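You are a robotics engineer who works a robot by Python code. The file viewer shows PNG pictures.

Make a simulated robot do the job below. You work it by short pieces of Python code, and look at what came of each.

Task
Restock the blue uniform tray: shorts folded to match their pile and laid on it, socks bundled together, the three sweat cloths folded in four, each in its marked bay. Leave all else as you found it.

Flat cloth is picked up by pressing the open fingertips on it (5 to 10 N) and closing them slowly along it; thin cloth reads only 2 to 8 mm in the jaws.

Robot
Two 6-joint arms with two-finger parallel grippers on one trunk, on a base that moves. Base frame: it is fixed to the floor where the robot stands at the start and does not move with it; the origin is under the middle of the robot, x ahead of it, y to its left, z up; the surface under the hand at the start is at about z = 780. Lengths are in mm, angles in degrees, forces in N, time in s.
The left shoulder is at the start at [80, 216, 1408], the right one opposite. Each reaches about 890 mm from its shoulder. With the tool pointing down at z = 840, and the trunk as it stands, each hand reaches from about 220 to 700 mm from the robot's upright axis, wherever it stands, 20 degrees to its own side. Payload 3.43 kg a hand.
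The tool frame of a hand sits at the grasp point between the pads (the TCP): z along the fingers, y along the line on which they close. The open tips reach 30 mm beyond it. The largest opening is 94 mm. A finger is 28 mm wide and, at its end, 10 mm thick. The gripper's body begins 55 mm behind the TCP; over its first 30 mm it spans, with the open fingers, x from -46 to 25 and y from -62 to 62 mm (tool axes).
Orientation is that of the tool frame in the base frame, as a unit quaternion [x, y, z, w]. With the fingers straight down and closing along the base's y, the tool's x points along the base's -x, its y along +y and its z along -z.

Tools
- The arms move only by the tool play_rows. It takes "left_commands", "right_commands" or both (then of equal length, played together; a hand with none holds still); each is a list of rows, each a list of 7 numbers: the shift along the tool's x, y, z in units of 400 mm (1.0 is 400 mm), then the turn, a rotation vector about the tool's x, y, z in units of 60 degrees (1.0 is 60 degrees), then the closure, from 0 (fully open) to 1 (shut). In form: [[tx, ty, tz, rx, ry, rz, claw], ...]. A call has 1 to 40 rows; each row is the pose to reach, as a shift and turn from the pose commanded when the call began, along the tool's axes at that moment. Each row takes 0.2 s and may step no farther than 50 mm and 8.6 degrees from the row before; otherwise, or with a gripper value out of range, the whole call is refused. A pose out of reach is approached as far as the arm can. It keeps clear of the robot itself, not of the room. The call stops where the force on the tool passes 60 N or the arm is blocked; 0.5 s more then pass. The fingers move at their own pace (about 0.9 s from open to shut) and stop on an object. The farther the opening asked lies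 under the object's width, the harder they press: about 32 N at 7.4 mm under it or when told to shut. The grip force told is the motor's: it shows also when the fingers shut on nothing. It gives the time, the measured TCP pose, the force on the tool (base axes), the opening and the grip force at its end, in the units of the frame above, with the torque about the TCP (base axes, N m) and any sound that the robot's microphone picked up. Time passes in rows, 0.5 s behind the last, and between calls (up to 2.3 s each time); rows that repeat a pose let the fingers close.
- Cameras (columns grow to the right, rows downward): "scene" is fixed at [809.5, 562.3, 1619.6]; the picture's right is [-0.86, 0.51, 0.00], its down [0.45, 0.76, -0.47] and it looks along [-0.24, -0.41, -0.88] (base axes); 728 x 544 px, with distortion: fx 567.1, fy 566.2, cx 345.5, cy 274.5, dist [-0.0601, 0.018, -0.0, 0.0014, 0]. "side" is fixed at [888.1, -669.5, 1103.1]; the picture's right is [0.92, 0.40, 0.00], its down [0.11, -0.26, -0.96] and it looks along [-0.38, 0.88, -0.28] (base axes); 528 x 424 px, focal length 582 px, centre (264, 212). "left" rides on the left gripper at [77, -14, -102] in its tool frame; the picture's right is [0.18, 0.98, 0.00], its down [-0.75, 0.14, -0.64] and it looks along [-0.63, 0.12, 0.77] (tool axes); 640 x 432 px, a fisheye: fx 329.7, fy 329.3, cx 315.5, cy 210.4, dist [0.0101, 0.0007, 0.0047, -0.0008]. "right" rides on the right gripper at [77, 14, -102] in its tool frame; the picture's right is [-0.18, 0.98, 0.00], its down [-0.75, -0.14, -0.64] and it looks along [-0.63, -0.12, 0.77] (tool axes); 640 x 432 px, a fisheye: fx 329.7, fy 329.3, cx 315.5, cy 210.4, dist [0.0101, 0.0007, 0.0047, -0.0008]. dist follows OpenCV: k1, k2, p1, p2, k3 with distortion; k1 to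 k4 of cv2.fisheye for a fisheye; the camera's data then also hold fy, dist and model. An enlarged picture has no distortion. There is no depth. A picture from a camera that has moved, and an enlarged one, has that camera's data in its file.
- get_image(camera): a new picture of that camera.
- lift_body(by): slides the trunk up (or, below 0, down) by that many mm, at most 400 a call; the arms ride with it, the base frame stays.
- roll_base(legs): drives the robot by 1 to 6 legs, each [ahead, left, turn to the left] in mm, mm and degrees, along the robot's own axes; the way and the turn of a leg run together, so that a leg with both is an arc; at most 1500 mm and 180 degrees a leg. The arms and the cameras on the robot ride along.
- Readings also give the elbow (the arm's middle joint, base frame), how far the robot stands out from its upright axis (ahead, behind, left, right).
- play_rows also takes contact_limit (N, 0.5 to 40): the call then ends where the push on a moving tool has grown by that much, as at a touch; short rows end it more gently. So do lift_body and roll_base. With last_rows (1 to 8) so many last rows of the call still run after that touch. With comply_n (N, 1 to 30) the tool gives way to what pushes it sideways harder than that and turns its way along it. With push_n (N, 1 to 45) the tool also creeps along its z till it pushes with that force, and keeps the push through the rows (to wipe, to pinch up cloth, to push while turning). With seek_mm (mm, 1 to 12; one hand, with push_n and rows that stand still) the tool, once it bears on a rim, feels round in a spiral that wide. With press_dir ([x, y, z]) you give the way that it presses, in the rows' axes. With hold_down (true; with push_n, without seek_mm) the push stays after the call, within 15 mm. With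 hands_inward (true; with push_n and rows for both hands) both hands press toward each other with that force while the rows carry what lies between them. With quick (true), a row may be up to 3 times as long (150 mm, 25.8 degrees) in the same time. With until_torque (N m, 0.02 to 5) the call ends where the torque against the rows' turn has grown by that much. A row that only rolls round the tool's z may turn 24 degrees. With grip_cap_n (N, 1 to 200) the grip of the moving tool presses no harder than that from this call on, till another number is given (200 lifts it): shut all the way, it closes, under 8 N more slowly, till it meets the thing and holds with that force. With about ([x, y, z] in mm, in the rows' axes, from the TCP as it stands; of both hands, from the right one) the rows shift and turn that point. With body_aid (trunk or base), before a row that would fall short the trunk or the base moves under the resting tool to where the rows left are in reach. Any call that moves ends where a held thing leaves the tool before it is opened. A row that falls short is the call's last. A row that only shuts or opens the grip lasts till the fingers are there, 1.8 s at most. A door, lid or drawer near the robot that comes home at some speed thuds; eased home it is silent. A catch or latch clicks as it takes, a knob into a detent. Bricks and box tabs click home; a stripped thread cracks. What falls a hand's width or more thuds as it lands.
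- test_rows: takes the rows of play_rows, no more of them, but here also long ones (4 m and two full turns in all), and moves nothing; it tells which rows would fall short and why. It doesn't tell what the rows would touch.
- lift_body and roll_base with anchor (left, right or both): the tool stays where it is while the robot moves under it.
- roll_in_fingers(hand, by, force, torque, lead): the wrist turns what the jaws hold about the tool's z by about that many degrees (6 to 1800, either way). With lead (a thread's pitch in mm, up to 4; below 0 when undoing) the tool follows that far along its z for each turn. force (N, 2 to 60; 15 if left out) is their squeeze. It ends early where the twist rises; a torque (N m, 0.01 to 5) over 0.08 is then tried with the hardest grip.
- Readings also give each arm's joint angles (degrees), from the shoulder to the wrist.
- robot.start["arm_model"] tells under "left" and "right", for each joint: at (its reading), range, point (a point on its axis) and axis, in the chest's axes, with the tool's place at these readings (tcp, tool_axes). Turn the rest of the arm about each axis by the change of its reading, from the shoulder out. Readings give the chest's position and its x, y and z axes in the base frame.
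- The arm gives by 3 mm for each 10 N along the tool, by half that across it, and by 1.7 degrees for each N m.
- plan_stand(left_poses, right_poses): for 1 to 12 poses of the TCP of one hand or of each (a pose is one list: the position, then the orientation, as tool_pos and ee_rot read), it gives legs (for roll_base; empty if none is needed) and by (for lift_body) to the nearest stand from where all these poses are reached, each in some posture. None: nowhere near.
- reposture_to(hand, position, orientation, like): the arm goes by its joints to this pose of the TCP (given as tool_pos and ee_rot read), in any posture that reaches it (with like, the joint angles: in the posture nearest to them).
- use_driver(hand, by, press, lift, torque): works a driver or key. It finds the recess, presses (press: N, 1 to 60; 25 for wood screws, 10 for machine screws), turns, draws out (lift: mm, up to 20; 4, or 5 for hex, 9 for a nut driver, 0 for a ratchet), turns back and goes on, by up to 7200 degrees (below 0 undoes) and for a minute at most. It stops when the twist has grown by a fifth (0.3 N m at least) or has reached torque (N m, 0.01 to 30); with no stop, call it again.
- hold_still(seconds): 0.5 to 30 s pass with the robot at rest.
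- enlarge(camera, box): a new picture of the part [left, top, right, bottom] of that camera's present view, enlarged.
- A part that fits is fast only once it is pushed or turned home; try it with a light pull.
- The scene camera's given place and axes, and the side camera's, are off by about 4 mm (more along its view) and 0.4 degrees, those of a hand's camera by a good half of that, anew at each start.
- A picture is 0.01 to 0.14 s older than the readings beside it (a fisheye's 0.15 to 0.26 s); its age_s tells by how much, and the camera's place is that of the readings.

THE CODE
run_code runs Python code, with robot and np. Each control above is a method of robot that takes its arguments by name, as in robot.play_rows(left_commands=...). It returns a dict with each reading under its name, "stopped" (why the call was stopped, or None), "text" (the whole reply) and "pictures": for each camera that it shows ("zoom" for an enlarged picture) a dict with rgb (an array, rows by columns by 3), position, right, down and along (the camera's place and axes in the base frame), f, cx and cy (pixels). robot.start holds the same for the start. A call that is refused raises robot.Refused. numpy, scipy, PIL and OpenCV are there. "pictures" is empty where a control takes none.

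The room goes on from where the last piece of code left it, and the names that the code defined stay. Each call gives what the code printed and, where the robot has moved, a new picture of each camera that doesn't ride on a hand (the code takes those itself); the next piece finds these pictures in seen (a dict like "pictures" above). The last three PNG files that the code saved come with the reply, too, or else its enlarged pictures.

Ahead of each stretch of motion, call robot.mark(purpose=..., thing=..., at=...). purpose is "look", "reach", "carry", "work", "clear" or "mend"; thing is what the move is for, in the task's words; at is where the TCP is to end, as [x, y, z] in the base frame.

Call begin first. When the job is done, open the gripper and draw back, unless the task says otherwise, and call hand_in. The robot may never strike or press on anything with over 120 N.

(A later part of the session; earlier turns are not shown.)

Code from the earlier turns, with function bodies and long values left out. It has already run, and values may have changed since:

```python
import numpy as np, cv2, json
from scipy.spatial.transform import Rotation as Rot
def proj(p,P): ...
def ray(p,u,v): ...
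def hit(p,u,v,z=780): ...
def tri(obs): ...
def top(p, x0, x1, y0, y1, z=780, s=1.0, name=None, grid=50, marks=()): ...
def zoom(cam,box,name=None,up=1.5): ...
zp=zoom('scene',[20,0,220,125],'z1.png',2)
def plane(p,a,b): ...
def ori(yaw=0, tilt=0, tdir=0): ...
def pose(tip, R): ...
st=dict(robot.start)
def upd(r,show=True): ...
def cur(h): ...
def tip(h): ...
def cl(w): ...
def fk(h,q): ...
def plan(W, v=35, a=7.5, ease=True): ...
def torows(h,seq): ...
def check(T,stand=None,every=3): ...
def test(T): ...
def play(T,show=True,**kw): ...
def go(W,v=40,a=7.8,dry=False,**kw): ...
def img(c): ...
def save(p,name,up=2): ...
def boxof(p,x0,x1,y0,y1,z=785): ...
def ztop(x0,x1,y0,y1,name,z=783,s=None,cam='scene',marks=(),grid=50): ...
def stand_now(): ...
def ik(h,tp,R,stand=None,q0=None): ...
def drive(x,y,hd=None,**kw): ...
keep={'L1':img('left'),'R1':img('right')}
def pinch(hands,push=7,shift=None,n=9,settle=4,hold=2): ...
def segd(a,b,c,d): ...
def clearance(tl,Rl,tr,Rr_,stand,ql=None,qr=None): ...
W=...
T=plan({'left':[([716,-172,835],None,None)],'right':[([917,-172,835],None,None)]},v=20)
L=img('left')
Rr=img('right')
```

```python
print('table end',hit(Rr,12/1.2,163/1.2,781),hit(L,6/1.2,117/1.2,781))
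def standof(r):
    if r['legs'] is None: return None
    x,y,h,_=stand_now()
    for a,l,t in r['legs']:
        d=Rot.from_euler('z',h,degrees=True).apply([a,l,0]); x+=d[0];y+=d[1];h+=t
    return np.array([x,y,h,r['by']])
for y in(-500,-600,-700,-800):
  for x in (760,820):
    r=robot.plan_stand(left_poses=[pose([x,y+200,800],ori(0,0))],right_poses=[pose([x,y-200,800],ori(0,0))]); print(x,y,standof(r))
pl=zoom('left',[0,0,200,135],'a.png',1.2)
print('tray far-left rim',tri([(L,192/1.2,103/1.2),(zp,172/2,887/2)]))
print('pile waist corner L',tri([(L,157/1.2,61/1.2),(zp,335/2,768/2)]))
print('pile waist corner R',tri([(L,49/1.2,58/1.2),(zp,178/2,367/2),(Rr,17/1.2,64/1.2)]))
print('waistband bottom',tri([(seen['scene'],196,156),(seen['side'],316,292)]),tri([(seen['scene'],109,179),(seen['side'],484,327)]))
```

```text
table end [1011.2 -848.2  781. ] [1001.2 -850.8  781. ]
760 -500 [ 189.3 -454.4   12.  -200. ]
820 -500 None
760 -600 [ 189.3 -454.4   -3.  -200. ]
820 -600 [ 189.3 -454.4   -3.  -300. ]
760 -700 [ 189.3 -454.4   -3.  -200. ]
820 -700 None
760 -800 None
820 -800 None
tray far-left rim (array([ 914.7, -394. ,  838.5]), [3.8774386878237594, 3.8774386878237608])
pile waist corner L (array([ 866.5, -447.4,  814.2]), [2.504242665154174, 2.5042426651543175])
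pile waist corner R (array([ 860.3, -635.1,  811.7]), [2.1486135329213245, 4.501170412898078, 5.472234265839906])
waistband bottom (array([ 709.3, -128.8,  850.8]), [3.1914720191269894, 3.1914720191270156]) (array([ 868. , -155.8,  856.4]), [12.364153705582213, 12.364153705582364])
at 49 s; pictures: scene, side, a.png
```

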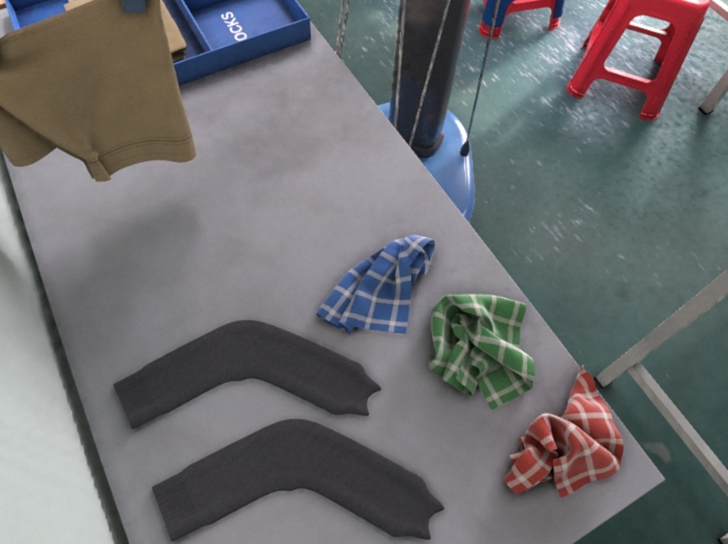

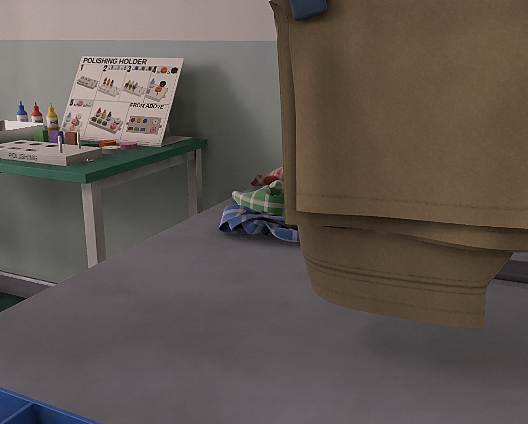

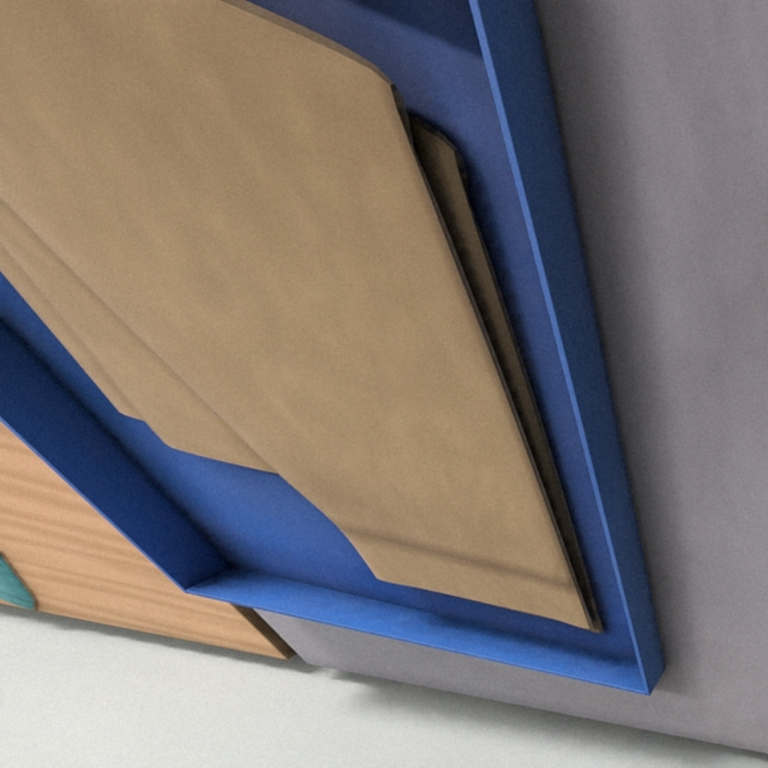

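```python
robot.mark(purpose='carry',thing='shorts',at=[620,-470,860])
drive(132,-450,-3)
tl,tr=tip('left'),tip('right'); d=tr-tl; ang0=np.degrees(np.arctan2(d[1],d[0])); sep=np.linalg.norm(d); mid=(tl+tr)/2
print(ang0,sep,mid)
def pairpose(mid,ang,sep,tilt,tdir=-3,inpl=17):
    u=np.array([np.cos(np.radians(ang)),np.sin(np.radians(ang)),0]); a=np.radians(tdir)
    R=Rot.from_rotvec(np.array([np.sin(a),-np.cos(a),0])*np.radians(tilt))*Rot.from_euler('z',ang,degrees=True)*ori(0,inpl)
    return np.array(mid)-u*sep/2,np.array(mid)+u*sep/2,R
W={'left':[],'right':[]}
m1=np.array([868,-576,1118.])
for f in (0.25,0.5,0.75,1):
    a,b,R=pairpose(mid+(m1-mid)*f+[0,0,10*np.sin(np.pi*f)],ang0+(-93-ang0)*f,sep,28*f)
    W['left'].append((a,R,None));W['right'].append((b,R,None))
T=plan(W,v=25,a=5); check(T)
for i in range(0,len(T['left']),3):
    a,b=T['left'][i],T['right'][i]
    print(i,clearance(a[0]+a[1].apply([0,0,30]),a[1],b[0]+b[1].apply([0,0,30]),b[1],None)[4].min().round(),end='; ')
```

```text
t 51.0 stopped: None | base [133.1, -451.1, -2.6] chest z 1496.0
   left tip [ 726.6 -609.4 1122.1] F [2.7, -1.3, -0.8] w 7.0 g 26.2 q [-35.0, 39.5, 0.0, 76.7, -2.4, -99.5, 7.6]
   right tip [ 900.9 -710.4 1123.7] F [-2.4, 0.4, -0.2] w 7.2 g 27.4 q [-1.5, 55.4, 0.0, 46.3, -7.9, -86.8, 27.8]
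-30.103807014377782 201.4856054247286 [ 813.7 -659.9 1122.9]
left 16 rows; qmin [-34.4  35.3   0.   69.6  -2.  -99.1 -79.4] qmax [-14.5  40.2   0.   83.4  10.2 -79.    4.9]
right 16 rows; qmin [ -8.8  37.9   0.   47.6 -21.2 -87.2  29.9] qmax [ -1.6  54.7   0.   73.9  -8.5 -86.8 100. ]
0 101.0; 3 115.0; 6 114.0; 9 114.0; 12 115.0; 15 117.0;
at 52 s; pictures: scene, side
```

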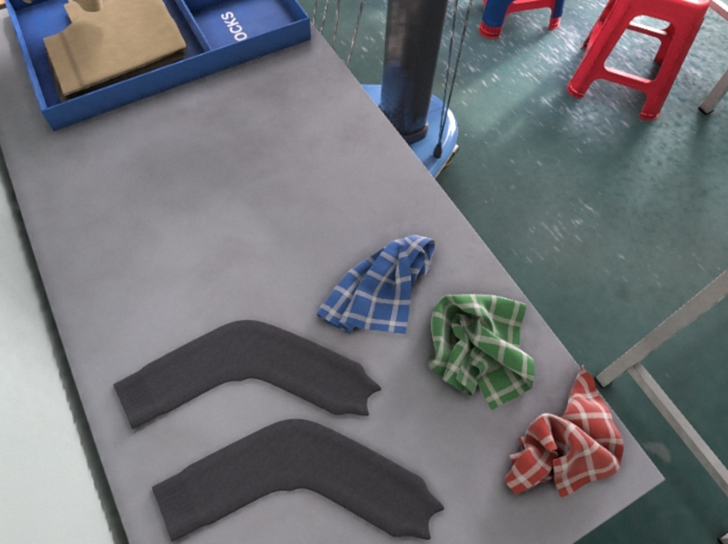

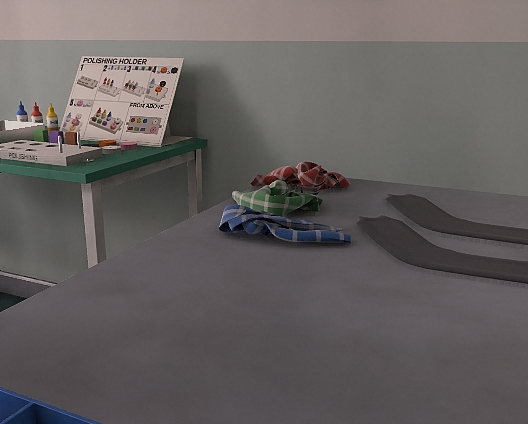

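```python
play(T)
L=img('left');Rr=img('right');save(L,'l.png',1.2);save(Rr,'r.png',1.2)
z1=zoom('scene',[0,0,220,150],'a.png',1.3)
```

```text
t 58.9 stopped: None | base [133.0, -451.6, -2.7] chest z 1496.0
   left tip [ 871.7 -479.3 1118.4] F [1.0, -1.5, 0.2] w 6.8 g 25.3 q [-14.4, 40.3, 0.0, 69.7, 10.4, -79.4, -79.3]
   right tip [ 861.  -679.9 1118. ] F [-1.3, -1.4, 0.0] w 7.0 g 26.9 q [-8.9, 38.0, 0.0, 73.9, -21.1, -87.3, 99.9]
at 60 s; pictures: scene, side, l.png, r.png, a.png
```

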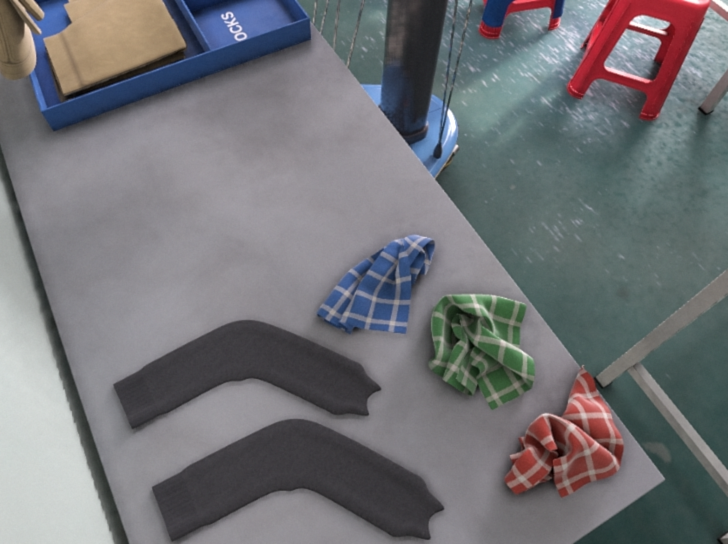

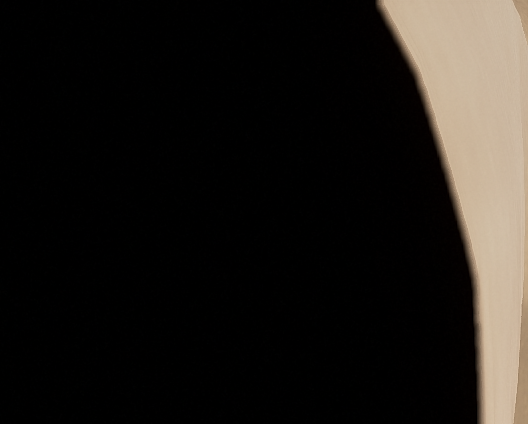

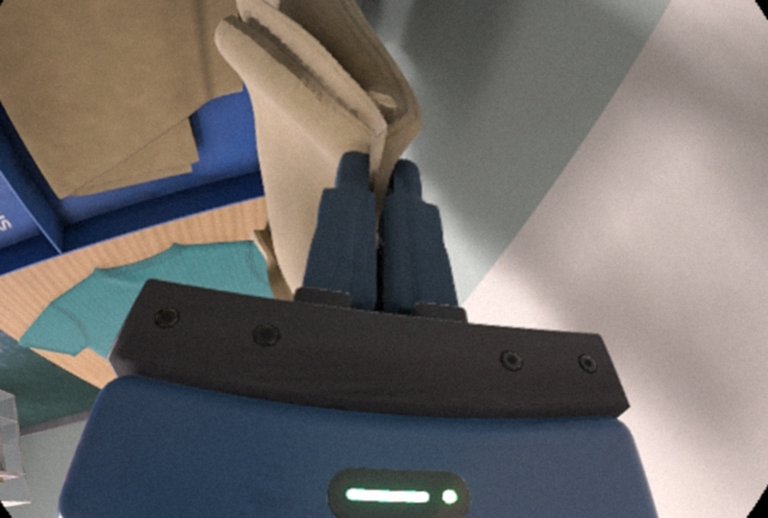

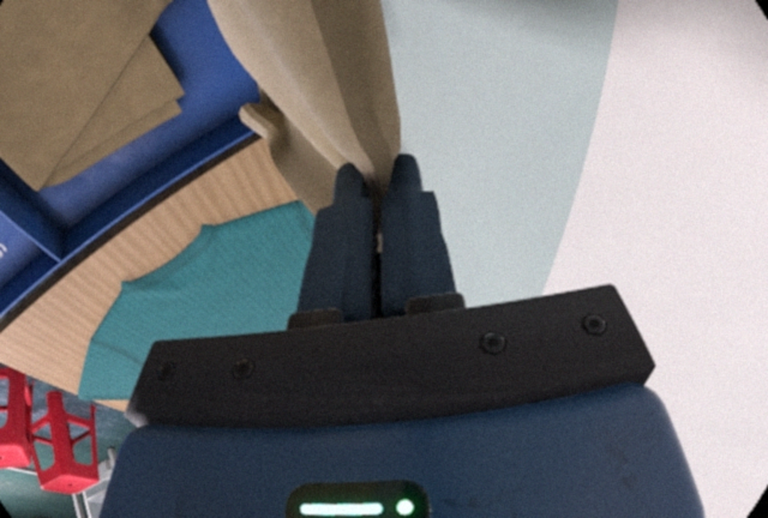

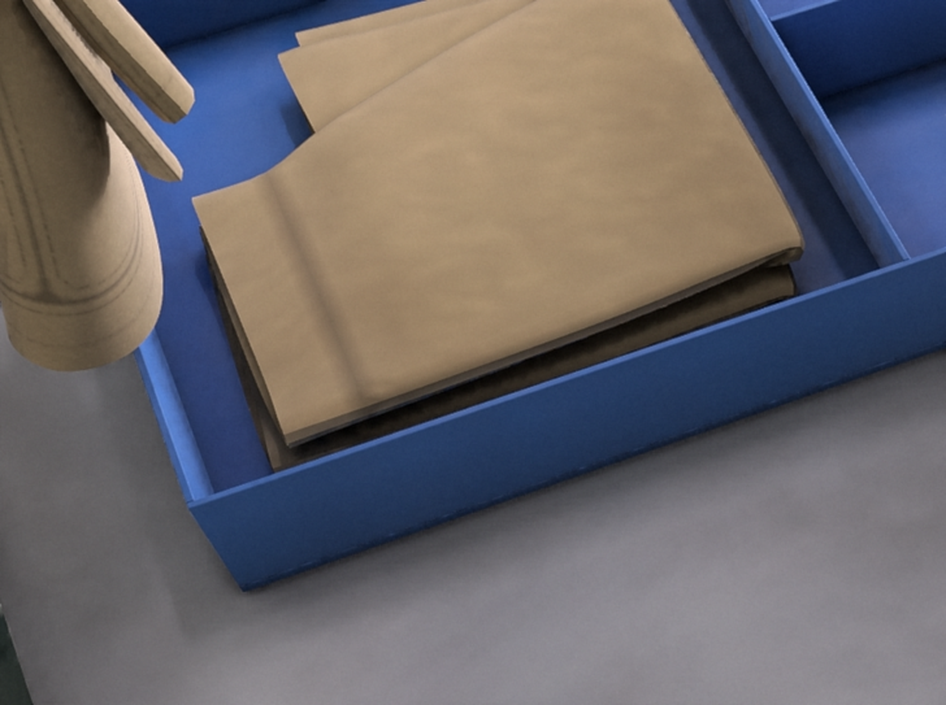

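```python
print('band',hit(z1,80/1.3,370/1.3,852),hit(z1,2/1.3,325/1.3,852),hit(z1,160/1.3,310/1.3,852),'hems',hit(z1,178/1.3,122/1.3,935),hit(z1,178/1.3,182/1.3,935))
print('pile fold outer',tri([(L,60/1.2,198/1.2),(Rr,39/1.2,190/1.2)]),'hem',tri([(L,198/1.2,161/1.2),(Rr,184/1.2,94/1.2),(zp,324/2,123/2)]))
print('divider',tri([(L,62/1.2,250/1.2),(Rr,62/1.2,260/1.2)]))
W={'left':[],'right':[]}
for x,z,t in[(850,1078,26),(820,1038,26),(785,995,26),(700,905,28),(650,858,30)]:
    a,b,R=pairpose([x-5,-577-(x-622)*0.04,z],-93,sep,t)
    W['left'].append((a,R,None));W['right'].append((b,R,None))
T=plan(W,v=22,a=5); check(T)
play(T)
L=img('left');Rr=img('right');save(L,'l.png',1.2);save(Rr,'r.png',1.2)
z1=zoom('scene',[0,0,220,150],'a.png',1.3)
```

```text
band [ 934.9 -492.3  852. ] [ 958.7 -540.7  852. ] [ 891.8 -513.1  852. ] hems [ 842.9 -512.1  935. ] [ 854.  -472.6  935. ]
pile fold outer (array([ 587.2, -721.3,  801.1]), [0.08755160072257161, 0.08755160072236436]) hem (array([ 787.6, -735. ,  808. ]), [3.2077472687635935, 1.5892509641898054, 2.0964003315628443])
divider (array([ 542.7, -804.1,  817.9]), [2.057915166339546, 2.0579151663396065])
left 18 rows; qmin [-24.8   2.2   0.   69.3   5.4 -78.9 -79.1] qmax [-14.7  39.7   0.   79.8  10.3 -47.8 -72.6]
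right 18 rows; qmin [-13.6  -1.9   0.   73.7 -27.5 -86.9  99.9] qmax [ -8.6  37.2   0.   84.5 -20.9 -59.8 117.9]
t 64.0 stopped: None | base [133.0, -451.6, -2.7] chest z 1496.0
   left tip [ 650.7 -476.   858. ] F [1.0, -2.1, 1.3] w 6.8 g 25.6 q [-24.5, 2.3, 0.0, 79.3, 5.6, -47.6, -73.2]
   right tip [ 640.8 -678.   857.2] F [-1.7, 0.3, 1.5] w 7.0 g 27.4 q [-13.7, -1.7, 0.0, 83.5, -27.8, -59.3, 118.4]
at 64 s; pictures: scene, side, l.png, r.png, a.png
```

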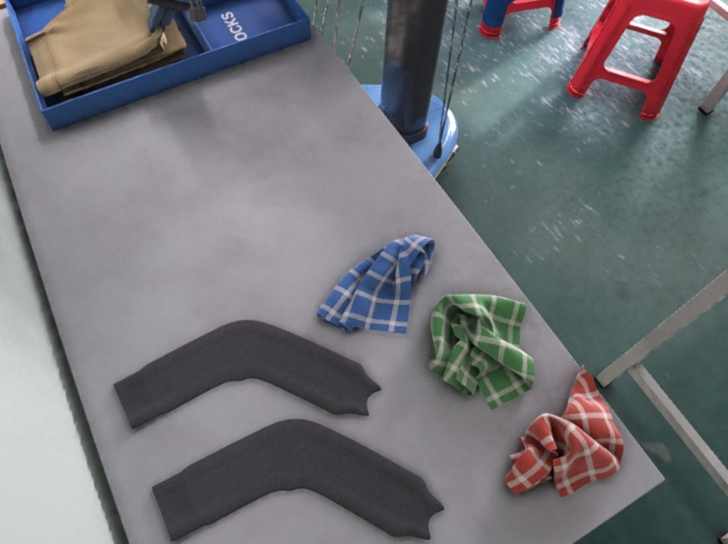

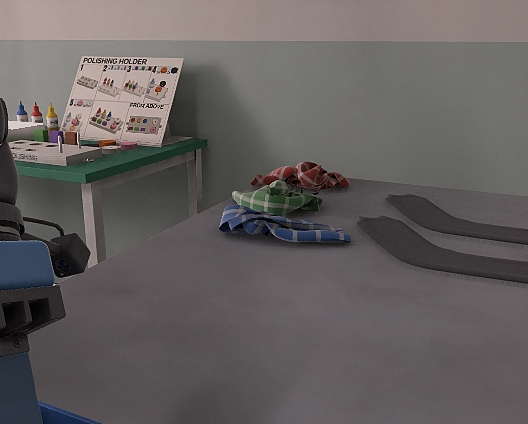

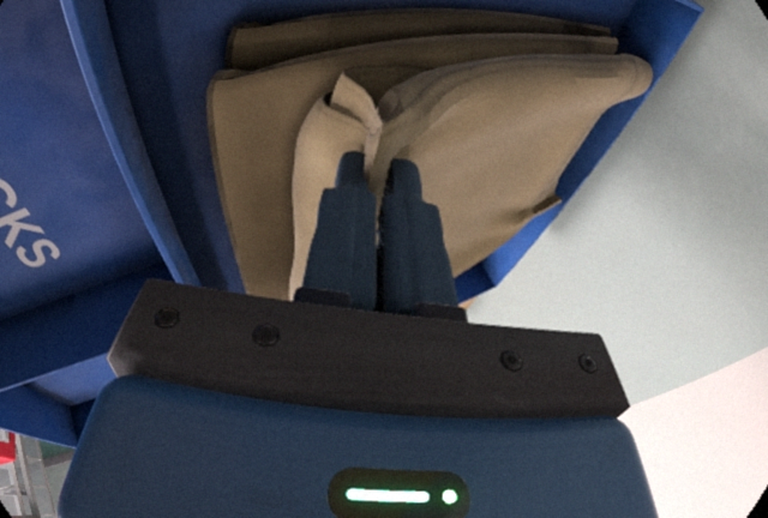

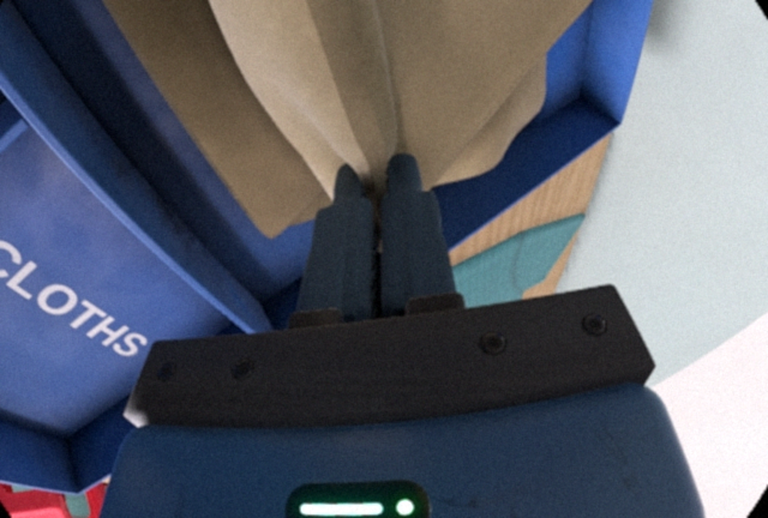

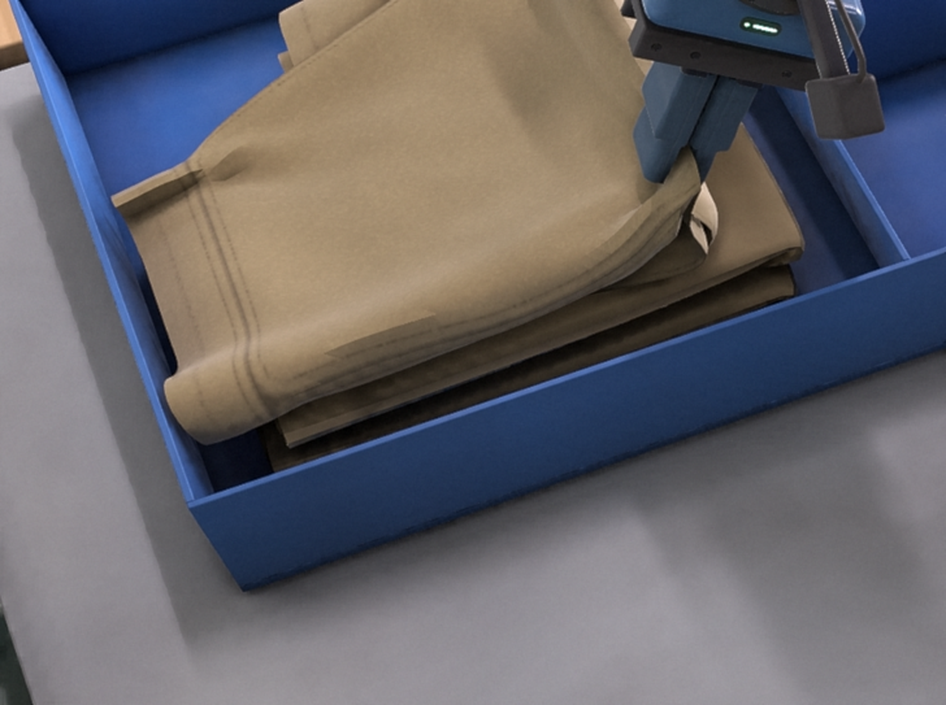

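```python
a,b,R=pairpose([612,-571,837],-93,sep,30)
T=plan({'left':[(a,R,None)],'right':[(b,R,None)]},v=14); check(T); play(T)
robot.mark(purpose='clear',thing='shorts',at=[560,-470,960])
W={'left':[],'right':[]}
for m,t,o in[([612,-571,838],30,26),([600,-571,856],30,30),([575,-571,890],26,40),([545,-571,960],15,50)]:
    a,b,R=pairpose(m,-93,sep,t,inpl=17); W['left'].append((a,R,o));W['right'].append((b,R,o))
T=plan(W,v=22,a=5)
for h in T: T[h]=[(cur(h)[0],cur(h)[1],cl(24))]*3+[x for x in T[h] if x[2]<=cl(24)]
check(T); play(T)
L=img('left');Rr=img('right');save(L,'l.png',1.2);save(Rr,'r.png',1.2)
z1=zoom('scene',[0,0,220,150],'a.png',1.3)
```

```text
left 5 rows; qmin [-26.2  -1.8   0.   79.4   4.5 -47.3 -72.9] qmax [-24.7   1.8   0.   80.    5.5 -44.3 -71.1]
right 5 rows; qmin [-16.1  -5.6   0.   83.6 -29.5 -59.1 118.9] qmax [-14.   -2.2   0.   83.9 -28.  -57.7 122.5]
t 65.5 stopped: None | base [133.0, -451.6, -2.7] chest z 1496.0
   left tip [ 618.  -470.2  837.1] F [2.8, -0.7, 1.0] w 6.8 g 25.3 q [-26.5, -2.0, 0.0, 80.2, 3.9, -43.9, -70.7]
   right tip [ 607.8 -671.8  837.4] F [0.4, -0.4, 3.2] w 7.2 g 27.2 q [-16.1, -5.8, 0.0, 84.1, -29.9, -57.3, 123.0]
left 11 rows; qmin [-28.6  -7.4   0.   80.1   3.9 -83.8 -70.8] qmax [-26.5  -2.    0.  110.3   8.4 -43.9 -64.2]
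right 11 rows; qmin [-17.  -11.6   0.   84.  -29.9 -94.8 105.3] qmax [-16.1  -5.7   0.  114.4 -20.6 -57.3 123.1]
t 69.3 stopped: None | base [133.0, -451.6, -2.7] chest z 1496.0
   left tip [ 551.5 -470.3  959.2] F [-0.9, 0.2, -0.9] w 49.8 g 0.1 q [-27.6, -5.3, 0.0, 109.9, 8.8, -84.0, -64.5]
   right tip [ 540.3 -672.1  959.8] F [-1.4, -0.6, 0.4] w 50.2 g 0.0 q [-16.0, -9.6, 0.0, 114.2, -20.6, -95.1, 105.1]
at 69 s; pictures: scene, side, l.png, r.png, a.png
```

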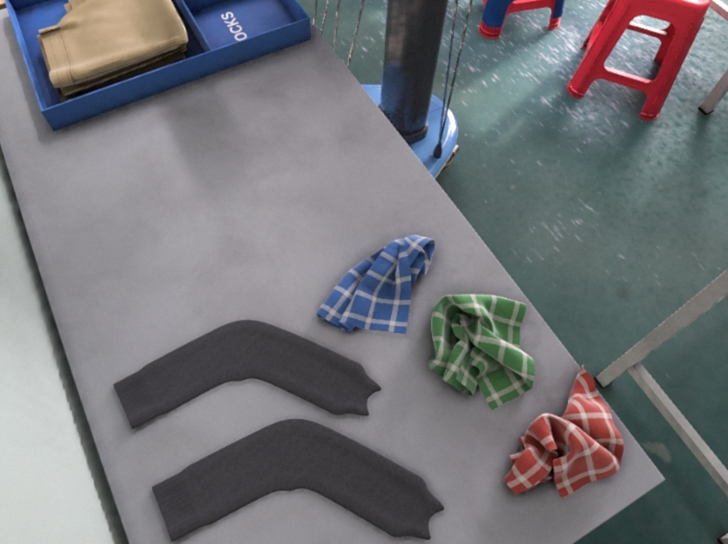

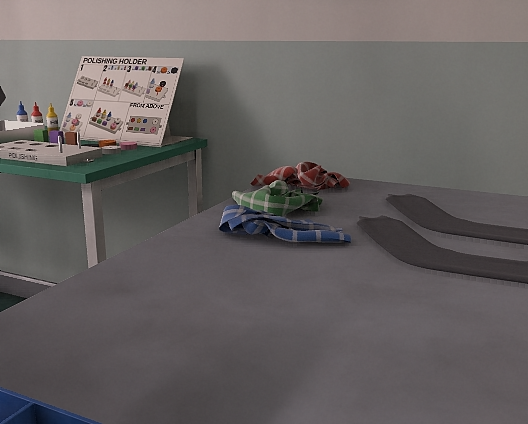

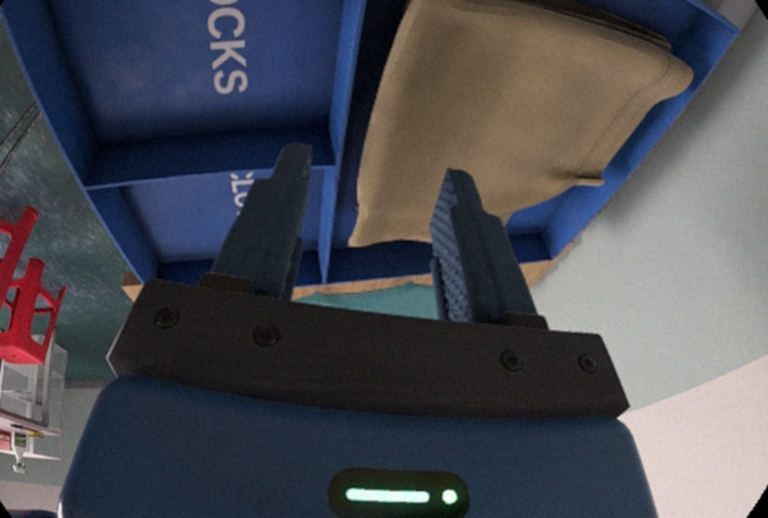

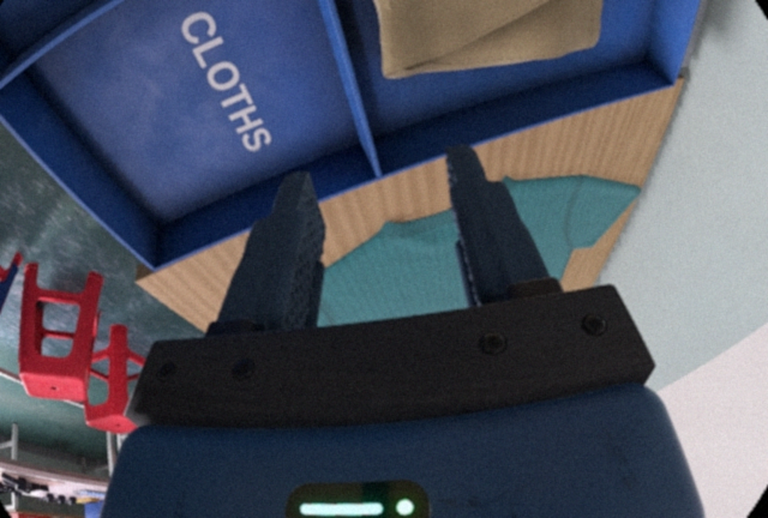

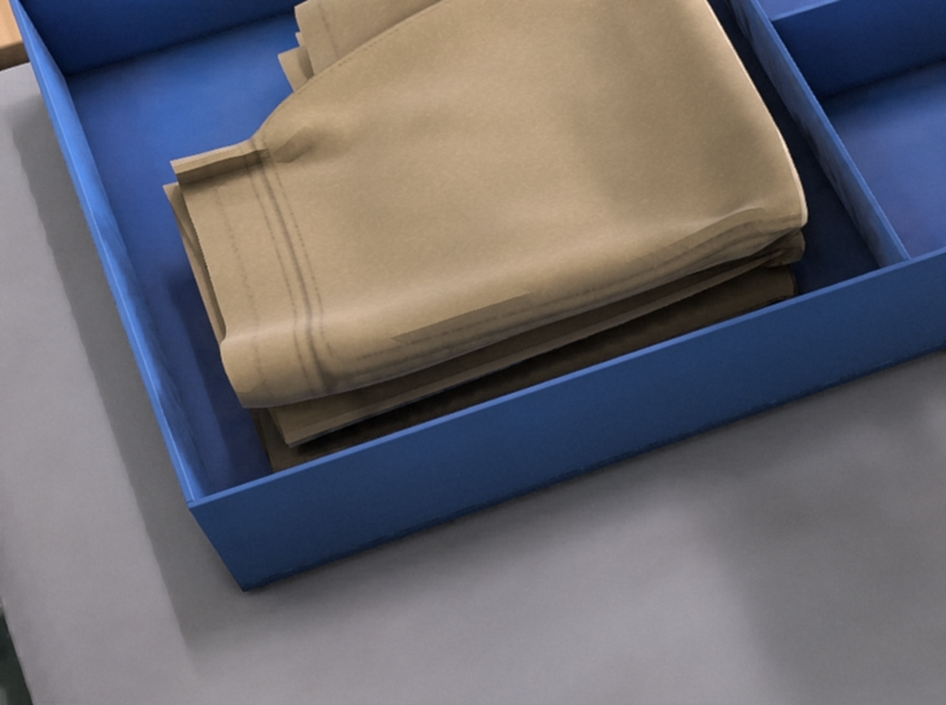

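```python
print('tray near-right rim',hit(Rr,152/1.2,267/1.2,839),'divider end',hit(Rr,379/1.2,177/1.2,839),'far right',hit(Rr,680/1.2,84/1.2,839),'small divider near',hit(Rr,2/1.2,88/1.2,839),hit(L,84/1.2,188/1.2,839),hit(L,335/1.2,167/1.2,839))
print(tri([(L,84/1.2,188/1.2),(Rr,2/1.2,88/1.2)]),tri([(L,322/1.2,284/1.2),(Rr,379/1.2,177/1.2)]))
print('cloth bay floor',hit(Rr,163/1.2,225/1.2,784),hit(Rr,30/1.2,70/1.2,784))
ps=ztop(600,1030,120,620,'a.png',z=784,s=2.2)
pc=zoom('side',[340,170,528,300],'b.png',1.8)
```

```text
tray near-right rim [ 337.3 -777.9  839. ] divider end [ 550.2 -790.2  839. ] far right [ 903.8 -807.8  839. ] small divider near [ 361.4 -581.7  839. ] [ 347.5 -570.4  839. ] [ 554.3 -581.   839. ]
(array([ 341.6, -583.6,  822.4]), [5.670829311208628, 5.670829311208648]) (array([ 548.7, -802.7,  827. ]), [2.336365675795112, 2.336365675795084])
cloth bay floor [ 341.3 -786.2  784. ] [ 349.2 -591.6  784. ]
at 69 s; pictures: a.png, b.png
```

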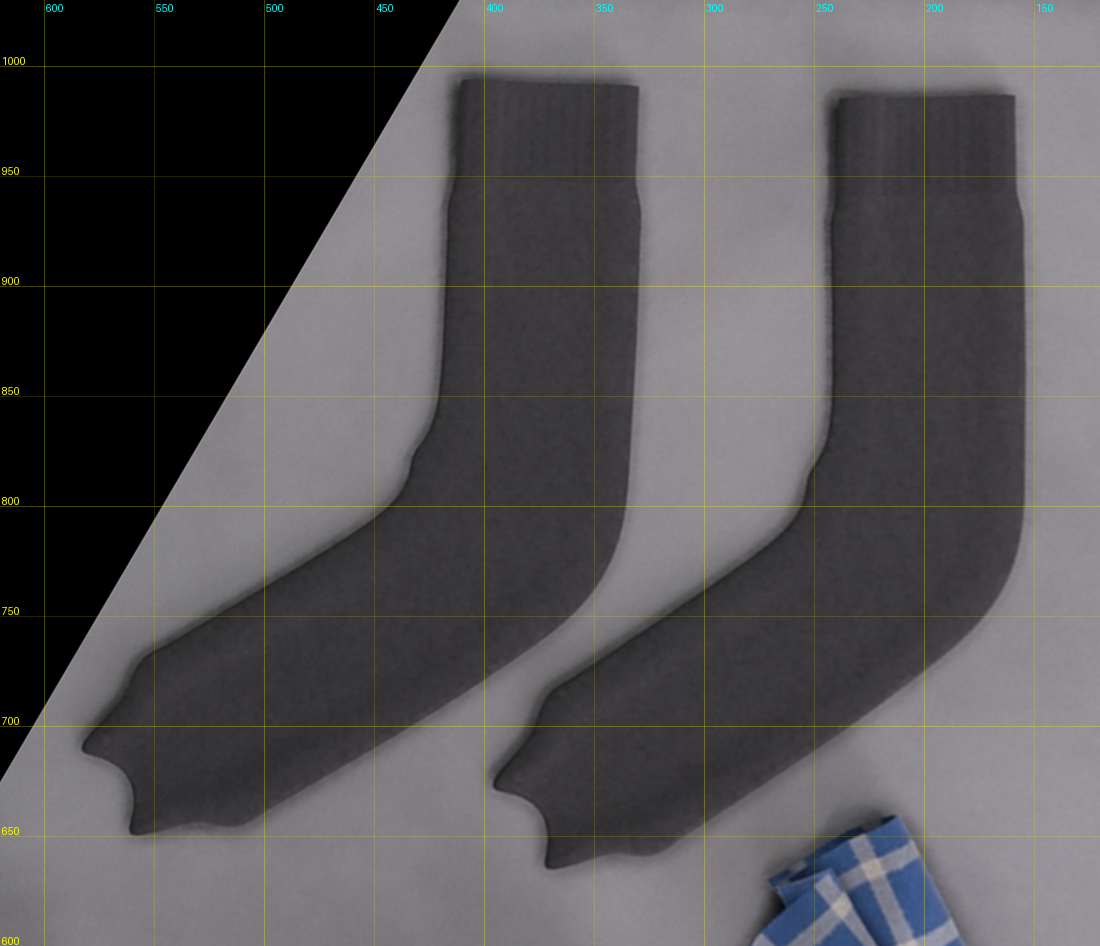

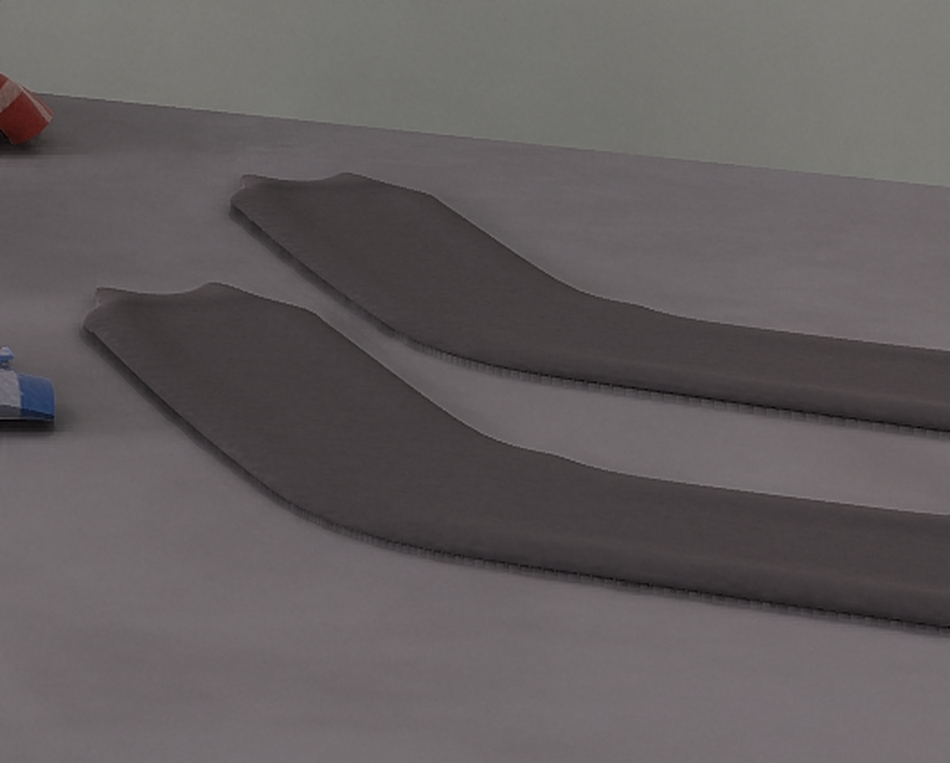

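```python
Aleg=np.array([908,199,786.]);Afoot=np.array([688,336,786.])
# rigid map from sock A to sock B, from matched outline points
PA=np.array([[986,159],[985,239],[672,396],[636,372],[717,370],[790,262],[800,155]],float)
PB=np.array([[991,330],[994,411],[690,583],[651,561],[733,556],[800,444],[800,335]],float)
ca,cb=PA.mean(0),PB.mean(0);H=(PA-ca).T@(PB-cb);th=np.arctan2(H[0,1]-H[1,0],H[0,0]+H[1,1]);M=np.array([[np.cos(th),-np.sin(th)],[np.sin(th),np.cos(th)]])
AB=lambda p:np.r_[M@(np.array(p[:2])-ca)+cb,p[2]]
print(np.degrees(th),AB(Aleg),AB(Afoot))
for stand in [(140,110,35,1240),(140,120,40,1240),(140,140,35,1260)]:
    print(stand)
    for l,r_,dz in[(Afoot,Aleg,0),((Afoot+AB(Afoot))/2,(Aleg+AB(Aleg))/2,100),(AB(Afoot),AB(Aleg),8)]:
        ql,el,qr,er,D=clearance(l+[0,0,dz],ori(33,14,33),r_+[0,0,dz],ori(0,16,0),stand)
        print('  ',ql,round(el),qr,round(er),D.min().round())
    print('   heel',ik('right',[785,395,790],ori(62),stand)[:2])
```

```text
-3.1092289415977223 [913.9 374.2 786. ] [701.7 522.9 786. ]
(140, 110, 35, 1240)
   [-37.8  36.    0.   68.8  -8.1 -93.3  34.5] 0 [ 11.8  35.9   0.   68.5  -6.2 -89.7  22.4] 0 178.0
   [ -28.3   42.4    0.    75.6   -6.4 -105.3   23.9] 0 [  4.3  48.    0.   64.4  -8.2 -98.5  28.5] 0 181.0
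   [-19.4  43.2   0.   57.1  -4.2 -87.   17.1] 0 [ -2.2  65.4   0.   12.5 -10.5 -65.   40.5] 5 183.0
   heel (array([ -7.4,  48.9,   0. ,  46.8,   0. , -95.7, -19.6]), 9.556080707868924e-07)
(140, 120, 40, 1240)
   [-43.1  39.8   0.   62.   -8.2 -90.4  35.2] 0 [ 19.   32.3   0.   74.9  -5.7 -92.1  20. ] 0 173.0
   [ -33.9   45.6    0.    69.5   -6.4 -102.5   24.8] 0 [  11.    43.9    0.    72.4   -7.9 -102.1   26.4] 0 181.0
   [-25.3  47.4   0.   49.2  -4.4 -83.3  18.3] 0 [  4.1  52.5   0.   38.8  -9.5 -78.4  36.7] 0 183.0
   heel (array([  -1.1,   42.6,    0. ,   58.8,   -0. , -101.4,  -20.9]), 7.525678224423042e-11)
(140, 140, 35, 1260)
   [-40.8  36.    0.   65.2  -8.7 -90.2  38. ] 0 [ 14.7  33.4   0.   69.4  -5.5 -87.7  19.8] 0 171.0
   [ -31.3   40.7    0.    75.    -7.  -103.3   27. ] 0 [  6.8  44.1   0.   68.1  -7.6 -98.   26.2] 0 181.0
   [-22.2  41.4   0.   57.   -4.8 -85.2  20.1] 0 [ -0.1  57.3   0.   25.7  -9.7 -70.   37.4] 0 183.0
   heel (array([ -5.2,  43.8,   0. ,  52.9,   0. , -96.7, -21.8]), 4.404376402592423e-09)
at 69 s; pictures: none, as the robot has not moved
```

```python
def drive_via(pts,**kw):
    x,y,h,_=stand_now(); legs=[]
    for X,Y,H in pts:
        d=Rot.from_euler('z',-h,degrees=True).apply([X-x,Y-y,0])[:2]; dh=H-h
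        if abs(dh)>0.05:
            th=np.radians(dh); V=np.array([[np.sin(th),-(1-np.cos(th))],[1-np.cos(th),np.sin(th)]])/th; d=np.linalg.solve(V,d)
        legs.append([float(d[0]),float(d[1]),float(dh)]); x,y,h=X,Y,H
    return upd(robot.roll_base(legs=legs,**kw))
robot.mark(purpose='reach',thing='socks',at=[908,199,815])
drive_via([(115,-30,8),(138,130,40)])
print(stand_now())
dz=st['chest position'][2]-1245
W={'left':[(Afoot+[0,0,28+dz],ori(33,14,33),40)],'right':[(Aleg+[0,0,28+dz],ori(0,16,0),40)]}
T=plan(W); check(T)
for i in range(0,len(T['left']),2):
    a,b=T['left'][i],T['right'][i]
    print(i,clearance(a[0]+a[1].apply([0,0,30]),a[1],b[0]+b[1].apply([0,0,30]),b[1],None)[4].min().round(),end='; ')
keep['L2']=img('left');keep['R2']=img('right');save(keep['L2'],'l.png',1.5);save(keep['R2'],'r.png',1.5)
```

```text
t 74.3 stopped: None | base [139.6, 130.5, 40.0] chest z 1496.0
   left tip [460.5 400.1 958.9] F [0.6, 1.5, 0.9] w 49.8 g 0.2 q [-27.6, -5.2, 0.0, 109.9, 8.8, -84.0, -64.5]
   right tip [589.2 244.5 959.5] F [-0.3, -1.6, 0.4] w 50.2 g 0.0 q [-15.9, -9.4, 0.0, 114.1, -20.5, -95.2, 105.0]
(137.3, 131.7, np.float64(40.09975418916245), 1496.0)
left 13 rows; qmin [-44.3  -3.7   0.   63.8  -8.4 -94.5 -59.5] qmax [-29.   41.1   0.  109.1   7.7 -84.4  35.9]
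right 13 rows; qmin [-13.1  -8.3   0.   78.1 -19.8 -97.7  18.4] qmax [ 20.4  32.8   0.  113.9  -5.4 -95.   99.9]
0 119.0; 2 127.0; 4 135.0; 6 144.0; 8 156.0; 10 169.0; 12 169.0;
at 74 s; pictures: scene, side, l.png, r.png
```

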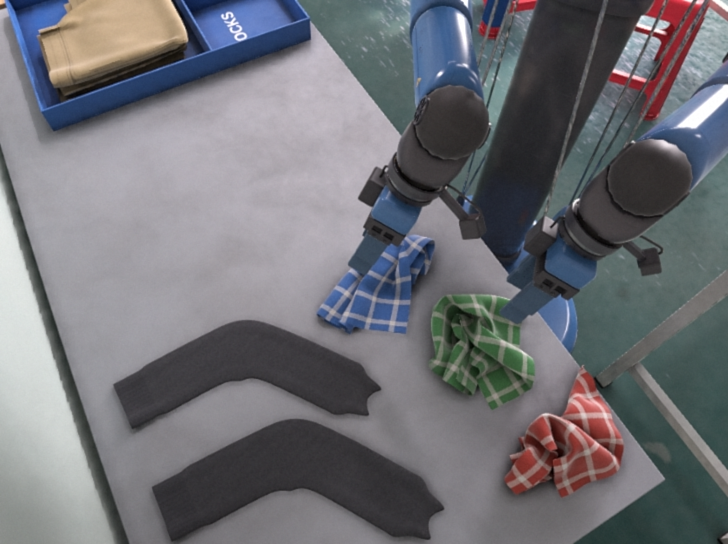

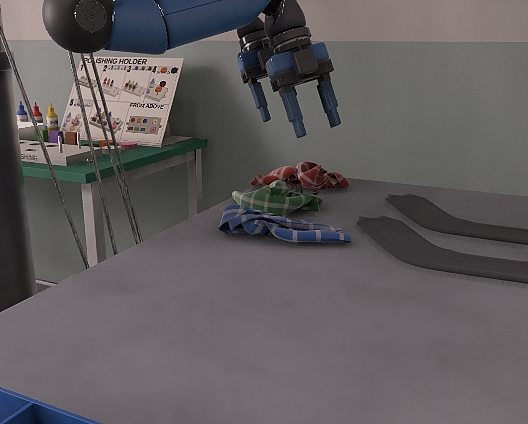

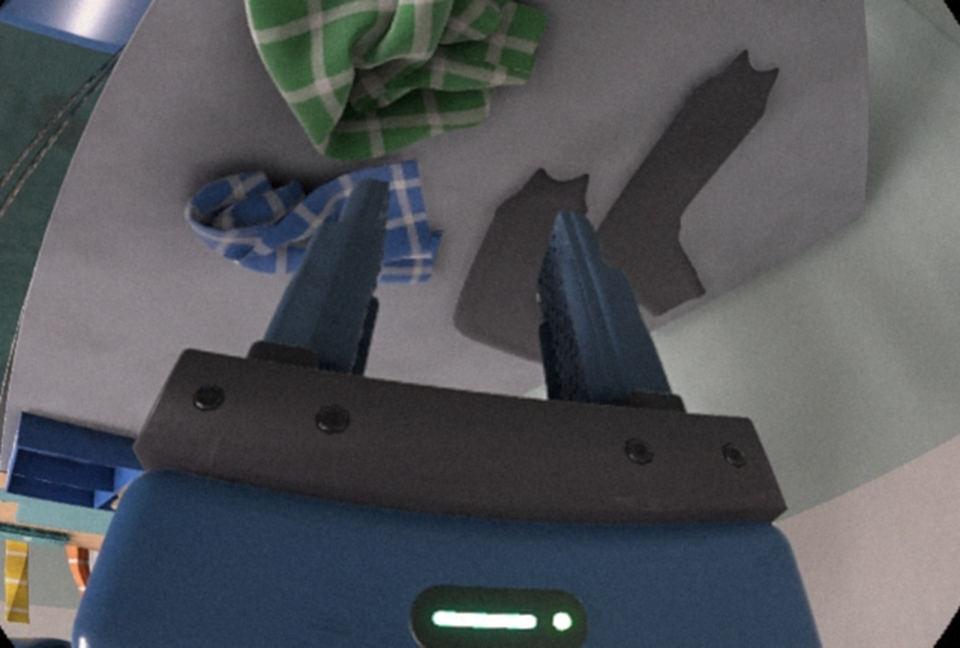

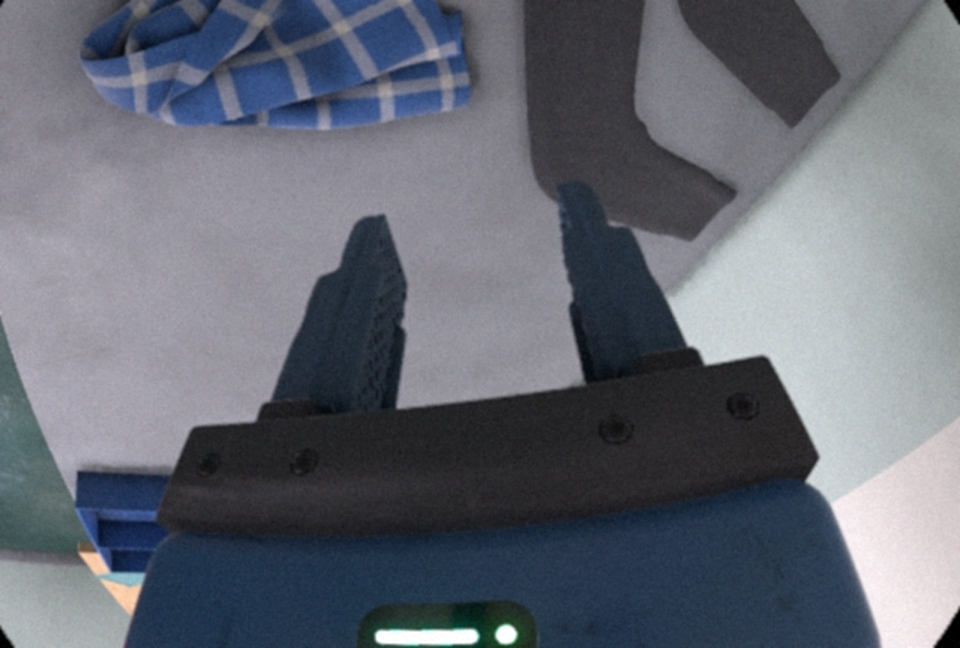

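```python
W={'left':[(Afoot+[0,0,22+dz],ori(33,13,33),44)],'right':[(Aleg+[0,0,22+dz],ori(0,15,0),44)]}
play(plan(W),show=False)
upd(robot.lift_body(by=-dz))
T=plan({'left':[(Afoot+[0,0,3],None,None)],'right':[(Aleg+[0,0,3],None,None)]},v=10)
play(T)
r=pinch(['left','right'],8,None,n=8,settle=4,hold=2)
L=img('left');Rr=img('right');save(L,'l.png',1.2);save(Rr,'r.png',1.2)
```

```text
t 81.0 stopped: None | base [139.6, 130.3, 40.0] chest z 1245.5
   left tip [688.3 335.1 809. ] F [-0.1, 0.5, 2.1] w 43.8 g 0.0 q [-44.0, 41.4, 0.0, 62.4, -7.8, -93.2, 35.7]
   right tip [908.7 197.5 808.3] F [1.1, -1.8, 0.6] w 44.2 g 0.2 q [20.6, 33.2, 0.0, 76.6, -4.8, -95.5, 18.5]
t 82.1 stopped: None | base [139.6, 130.3, 40.0] chest z 1245.5
   left tip [688.1 335.3 788.6] F [1.1, -0.7, 0.6] w 43.8 g 0.0 q [-44.0, 41.0, 0.0, 59.6, -7.8, -90.0, 36.1]
   right tip [908.4 198.9 788.3] F [-0.3, -1.3, 1.1] w 44.2 g 0.1 q [20.5, 32.5, 0.0, 74.2, -4.8, -92.5, 18.9]
t 90.6 stopped: None | base [139.6, 130.3, 40.0] chest z 1245.5
   left tip [690.  336.1 784.8] F [2.3, 1.8, 8.9] w 3.2 g 32.2 q [-43.9, 41.4, 0.0, 57.8, -7.8, -88.5, 36.3]
   right tip [909.2 199.3 785.6] F [-1.5, 0.1, 8.2] w 4.8 g 4.5 q [20.4, 32.9, 0.0, 72.7, -5.0, -91.6, 18.9]
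at 91 s; pictures: scene, side, l.png, r.png
```

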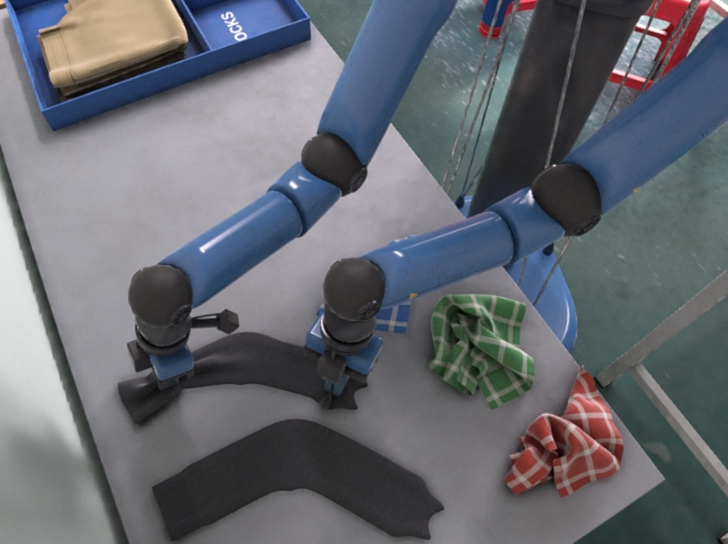

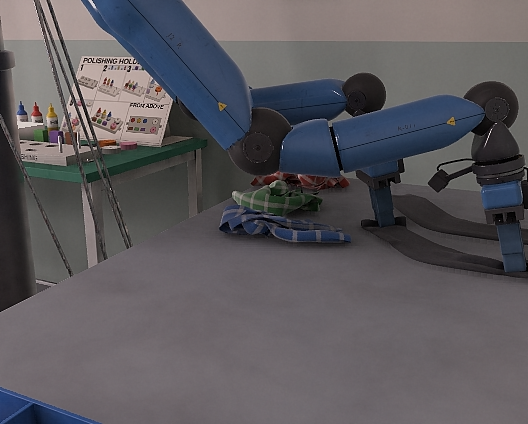

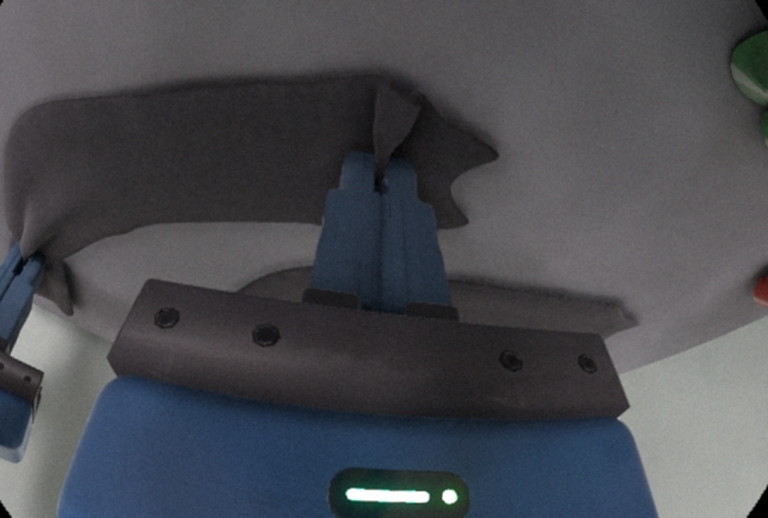

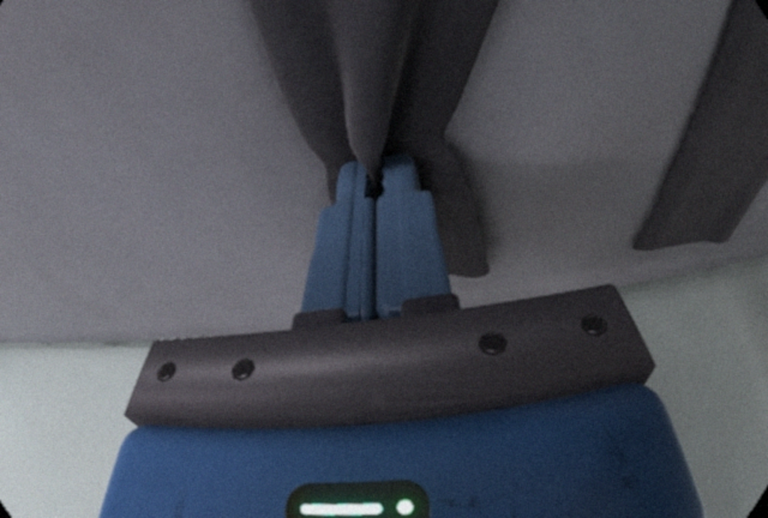

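```python
Bl=AB(Afoot)+[8,-12,0];Br=AB(Aleg); u60=np.array([0.5,0.866,0])
robot.mark(purpose='carry',thing='sock onto the other sock',at=list(Br+[0,0,40]))
RL=ori(30,12,30);RR=ori(-3,15,-3)
W={'left':[(tip('left')+[0,15,55],None,None),(Bl-u60*80+[0,0,105],RL,None),(Bl-u60*12+[0,0,32],RL,None)],
   'right':[(tip('right')+[-12,15,55],None,None),(Br-u60*80+[0,0,105],RR,None),(Br-u60*12+[0,0,32],RR,None)]}
T=plan(W,v=25); check(T); play(T)
L=img('left');Rr=img('right');save(L,'l.png',1.2);save(Rr,'r.png',1.2)
pc=zoom('side',[340,140,528,290],'b.png',1.6)
```

```text
left 13 rows; qmin [ -43.8   41.7    0.    49.8   -7.8 -106.    17.6] qmax [-27.9  49.    0.   74.1  -3.6 -87.4  36. ]
right 13 rows; qmin [   5.6   33.1    0.    47.7   -9.1 -107.    18.9] qmax [ 20.2  49.8   0.   82.   -5.1 -85.5  37.2]
t 93.7 stopped: None | base [139.6, 130.3, 40.0] chest z 1245.5
   left tip [703.8 500.6 812.1] F [-1.2, 0.9, 3.1] w 3.2 g 31.3 q [-28.0, 48.9, 0.0, 49.0, -3.9, -87.0, 17.8]
   right tip [908.4 362.9 813.4] F [-1.1, -1.1, 0.2] w 3.2 g 32.6 q [5.7, 49.1, 0.0, 48.3, -8.8, -85.4, 37.0]
at 94 s; pictures: scene, side, l.png, r.png, b.png
```

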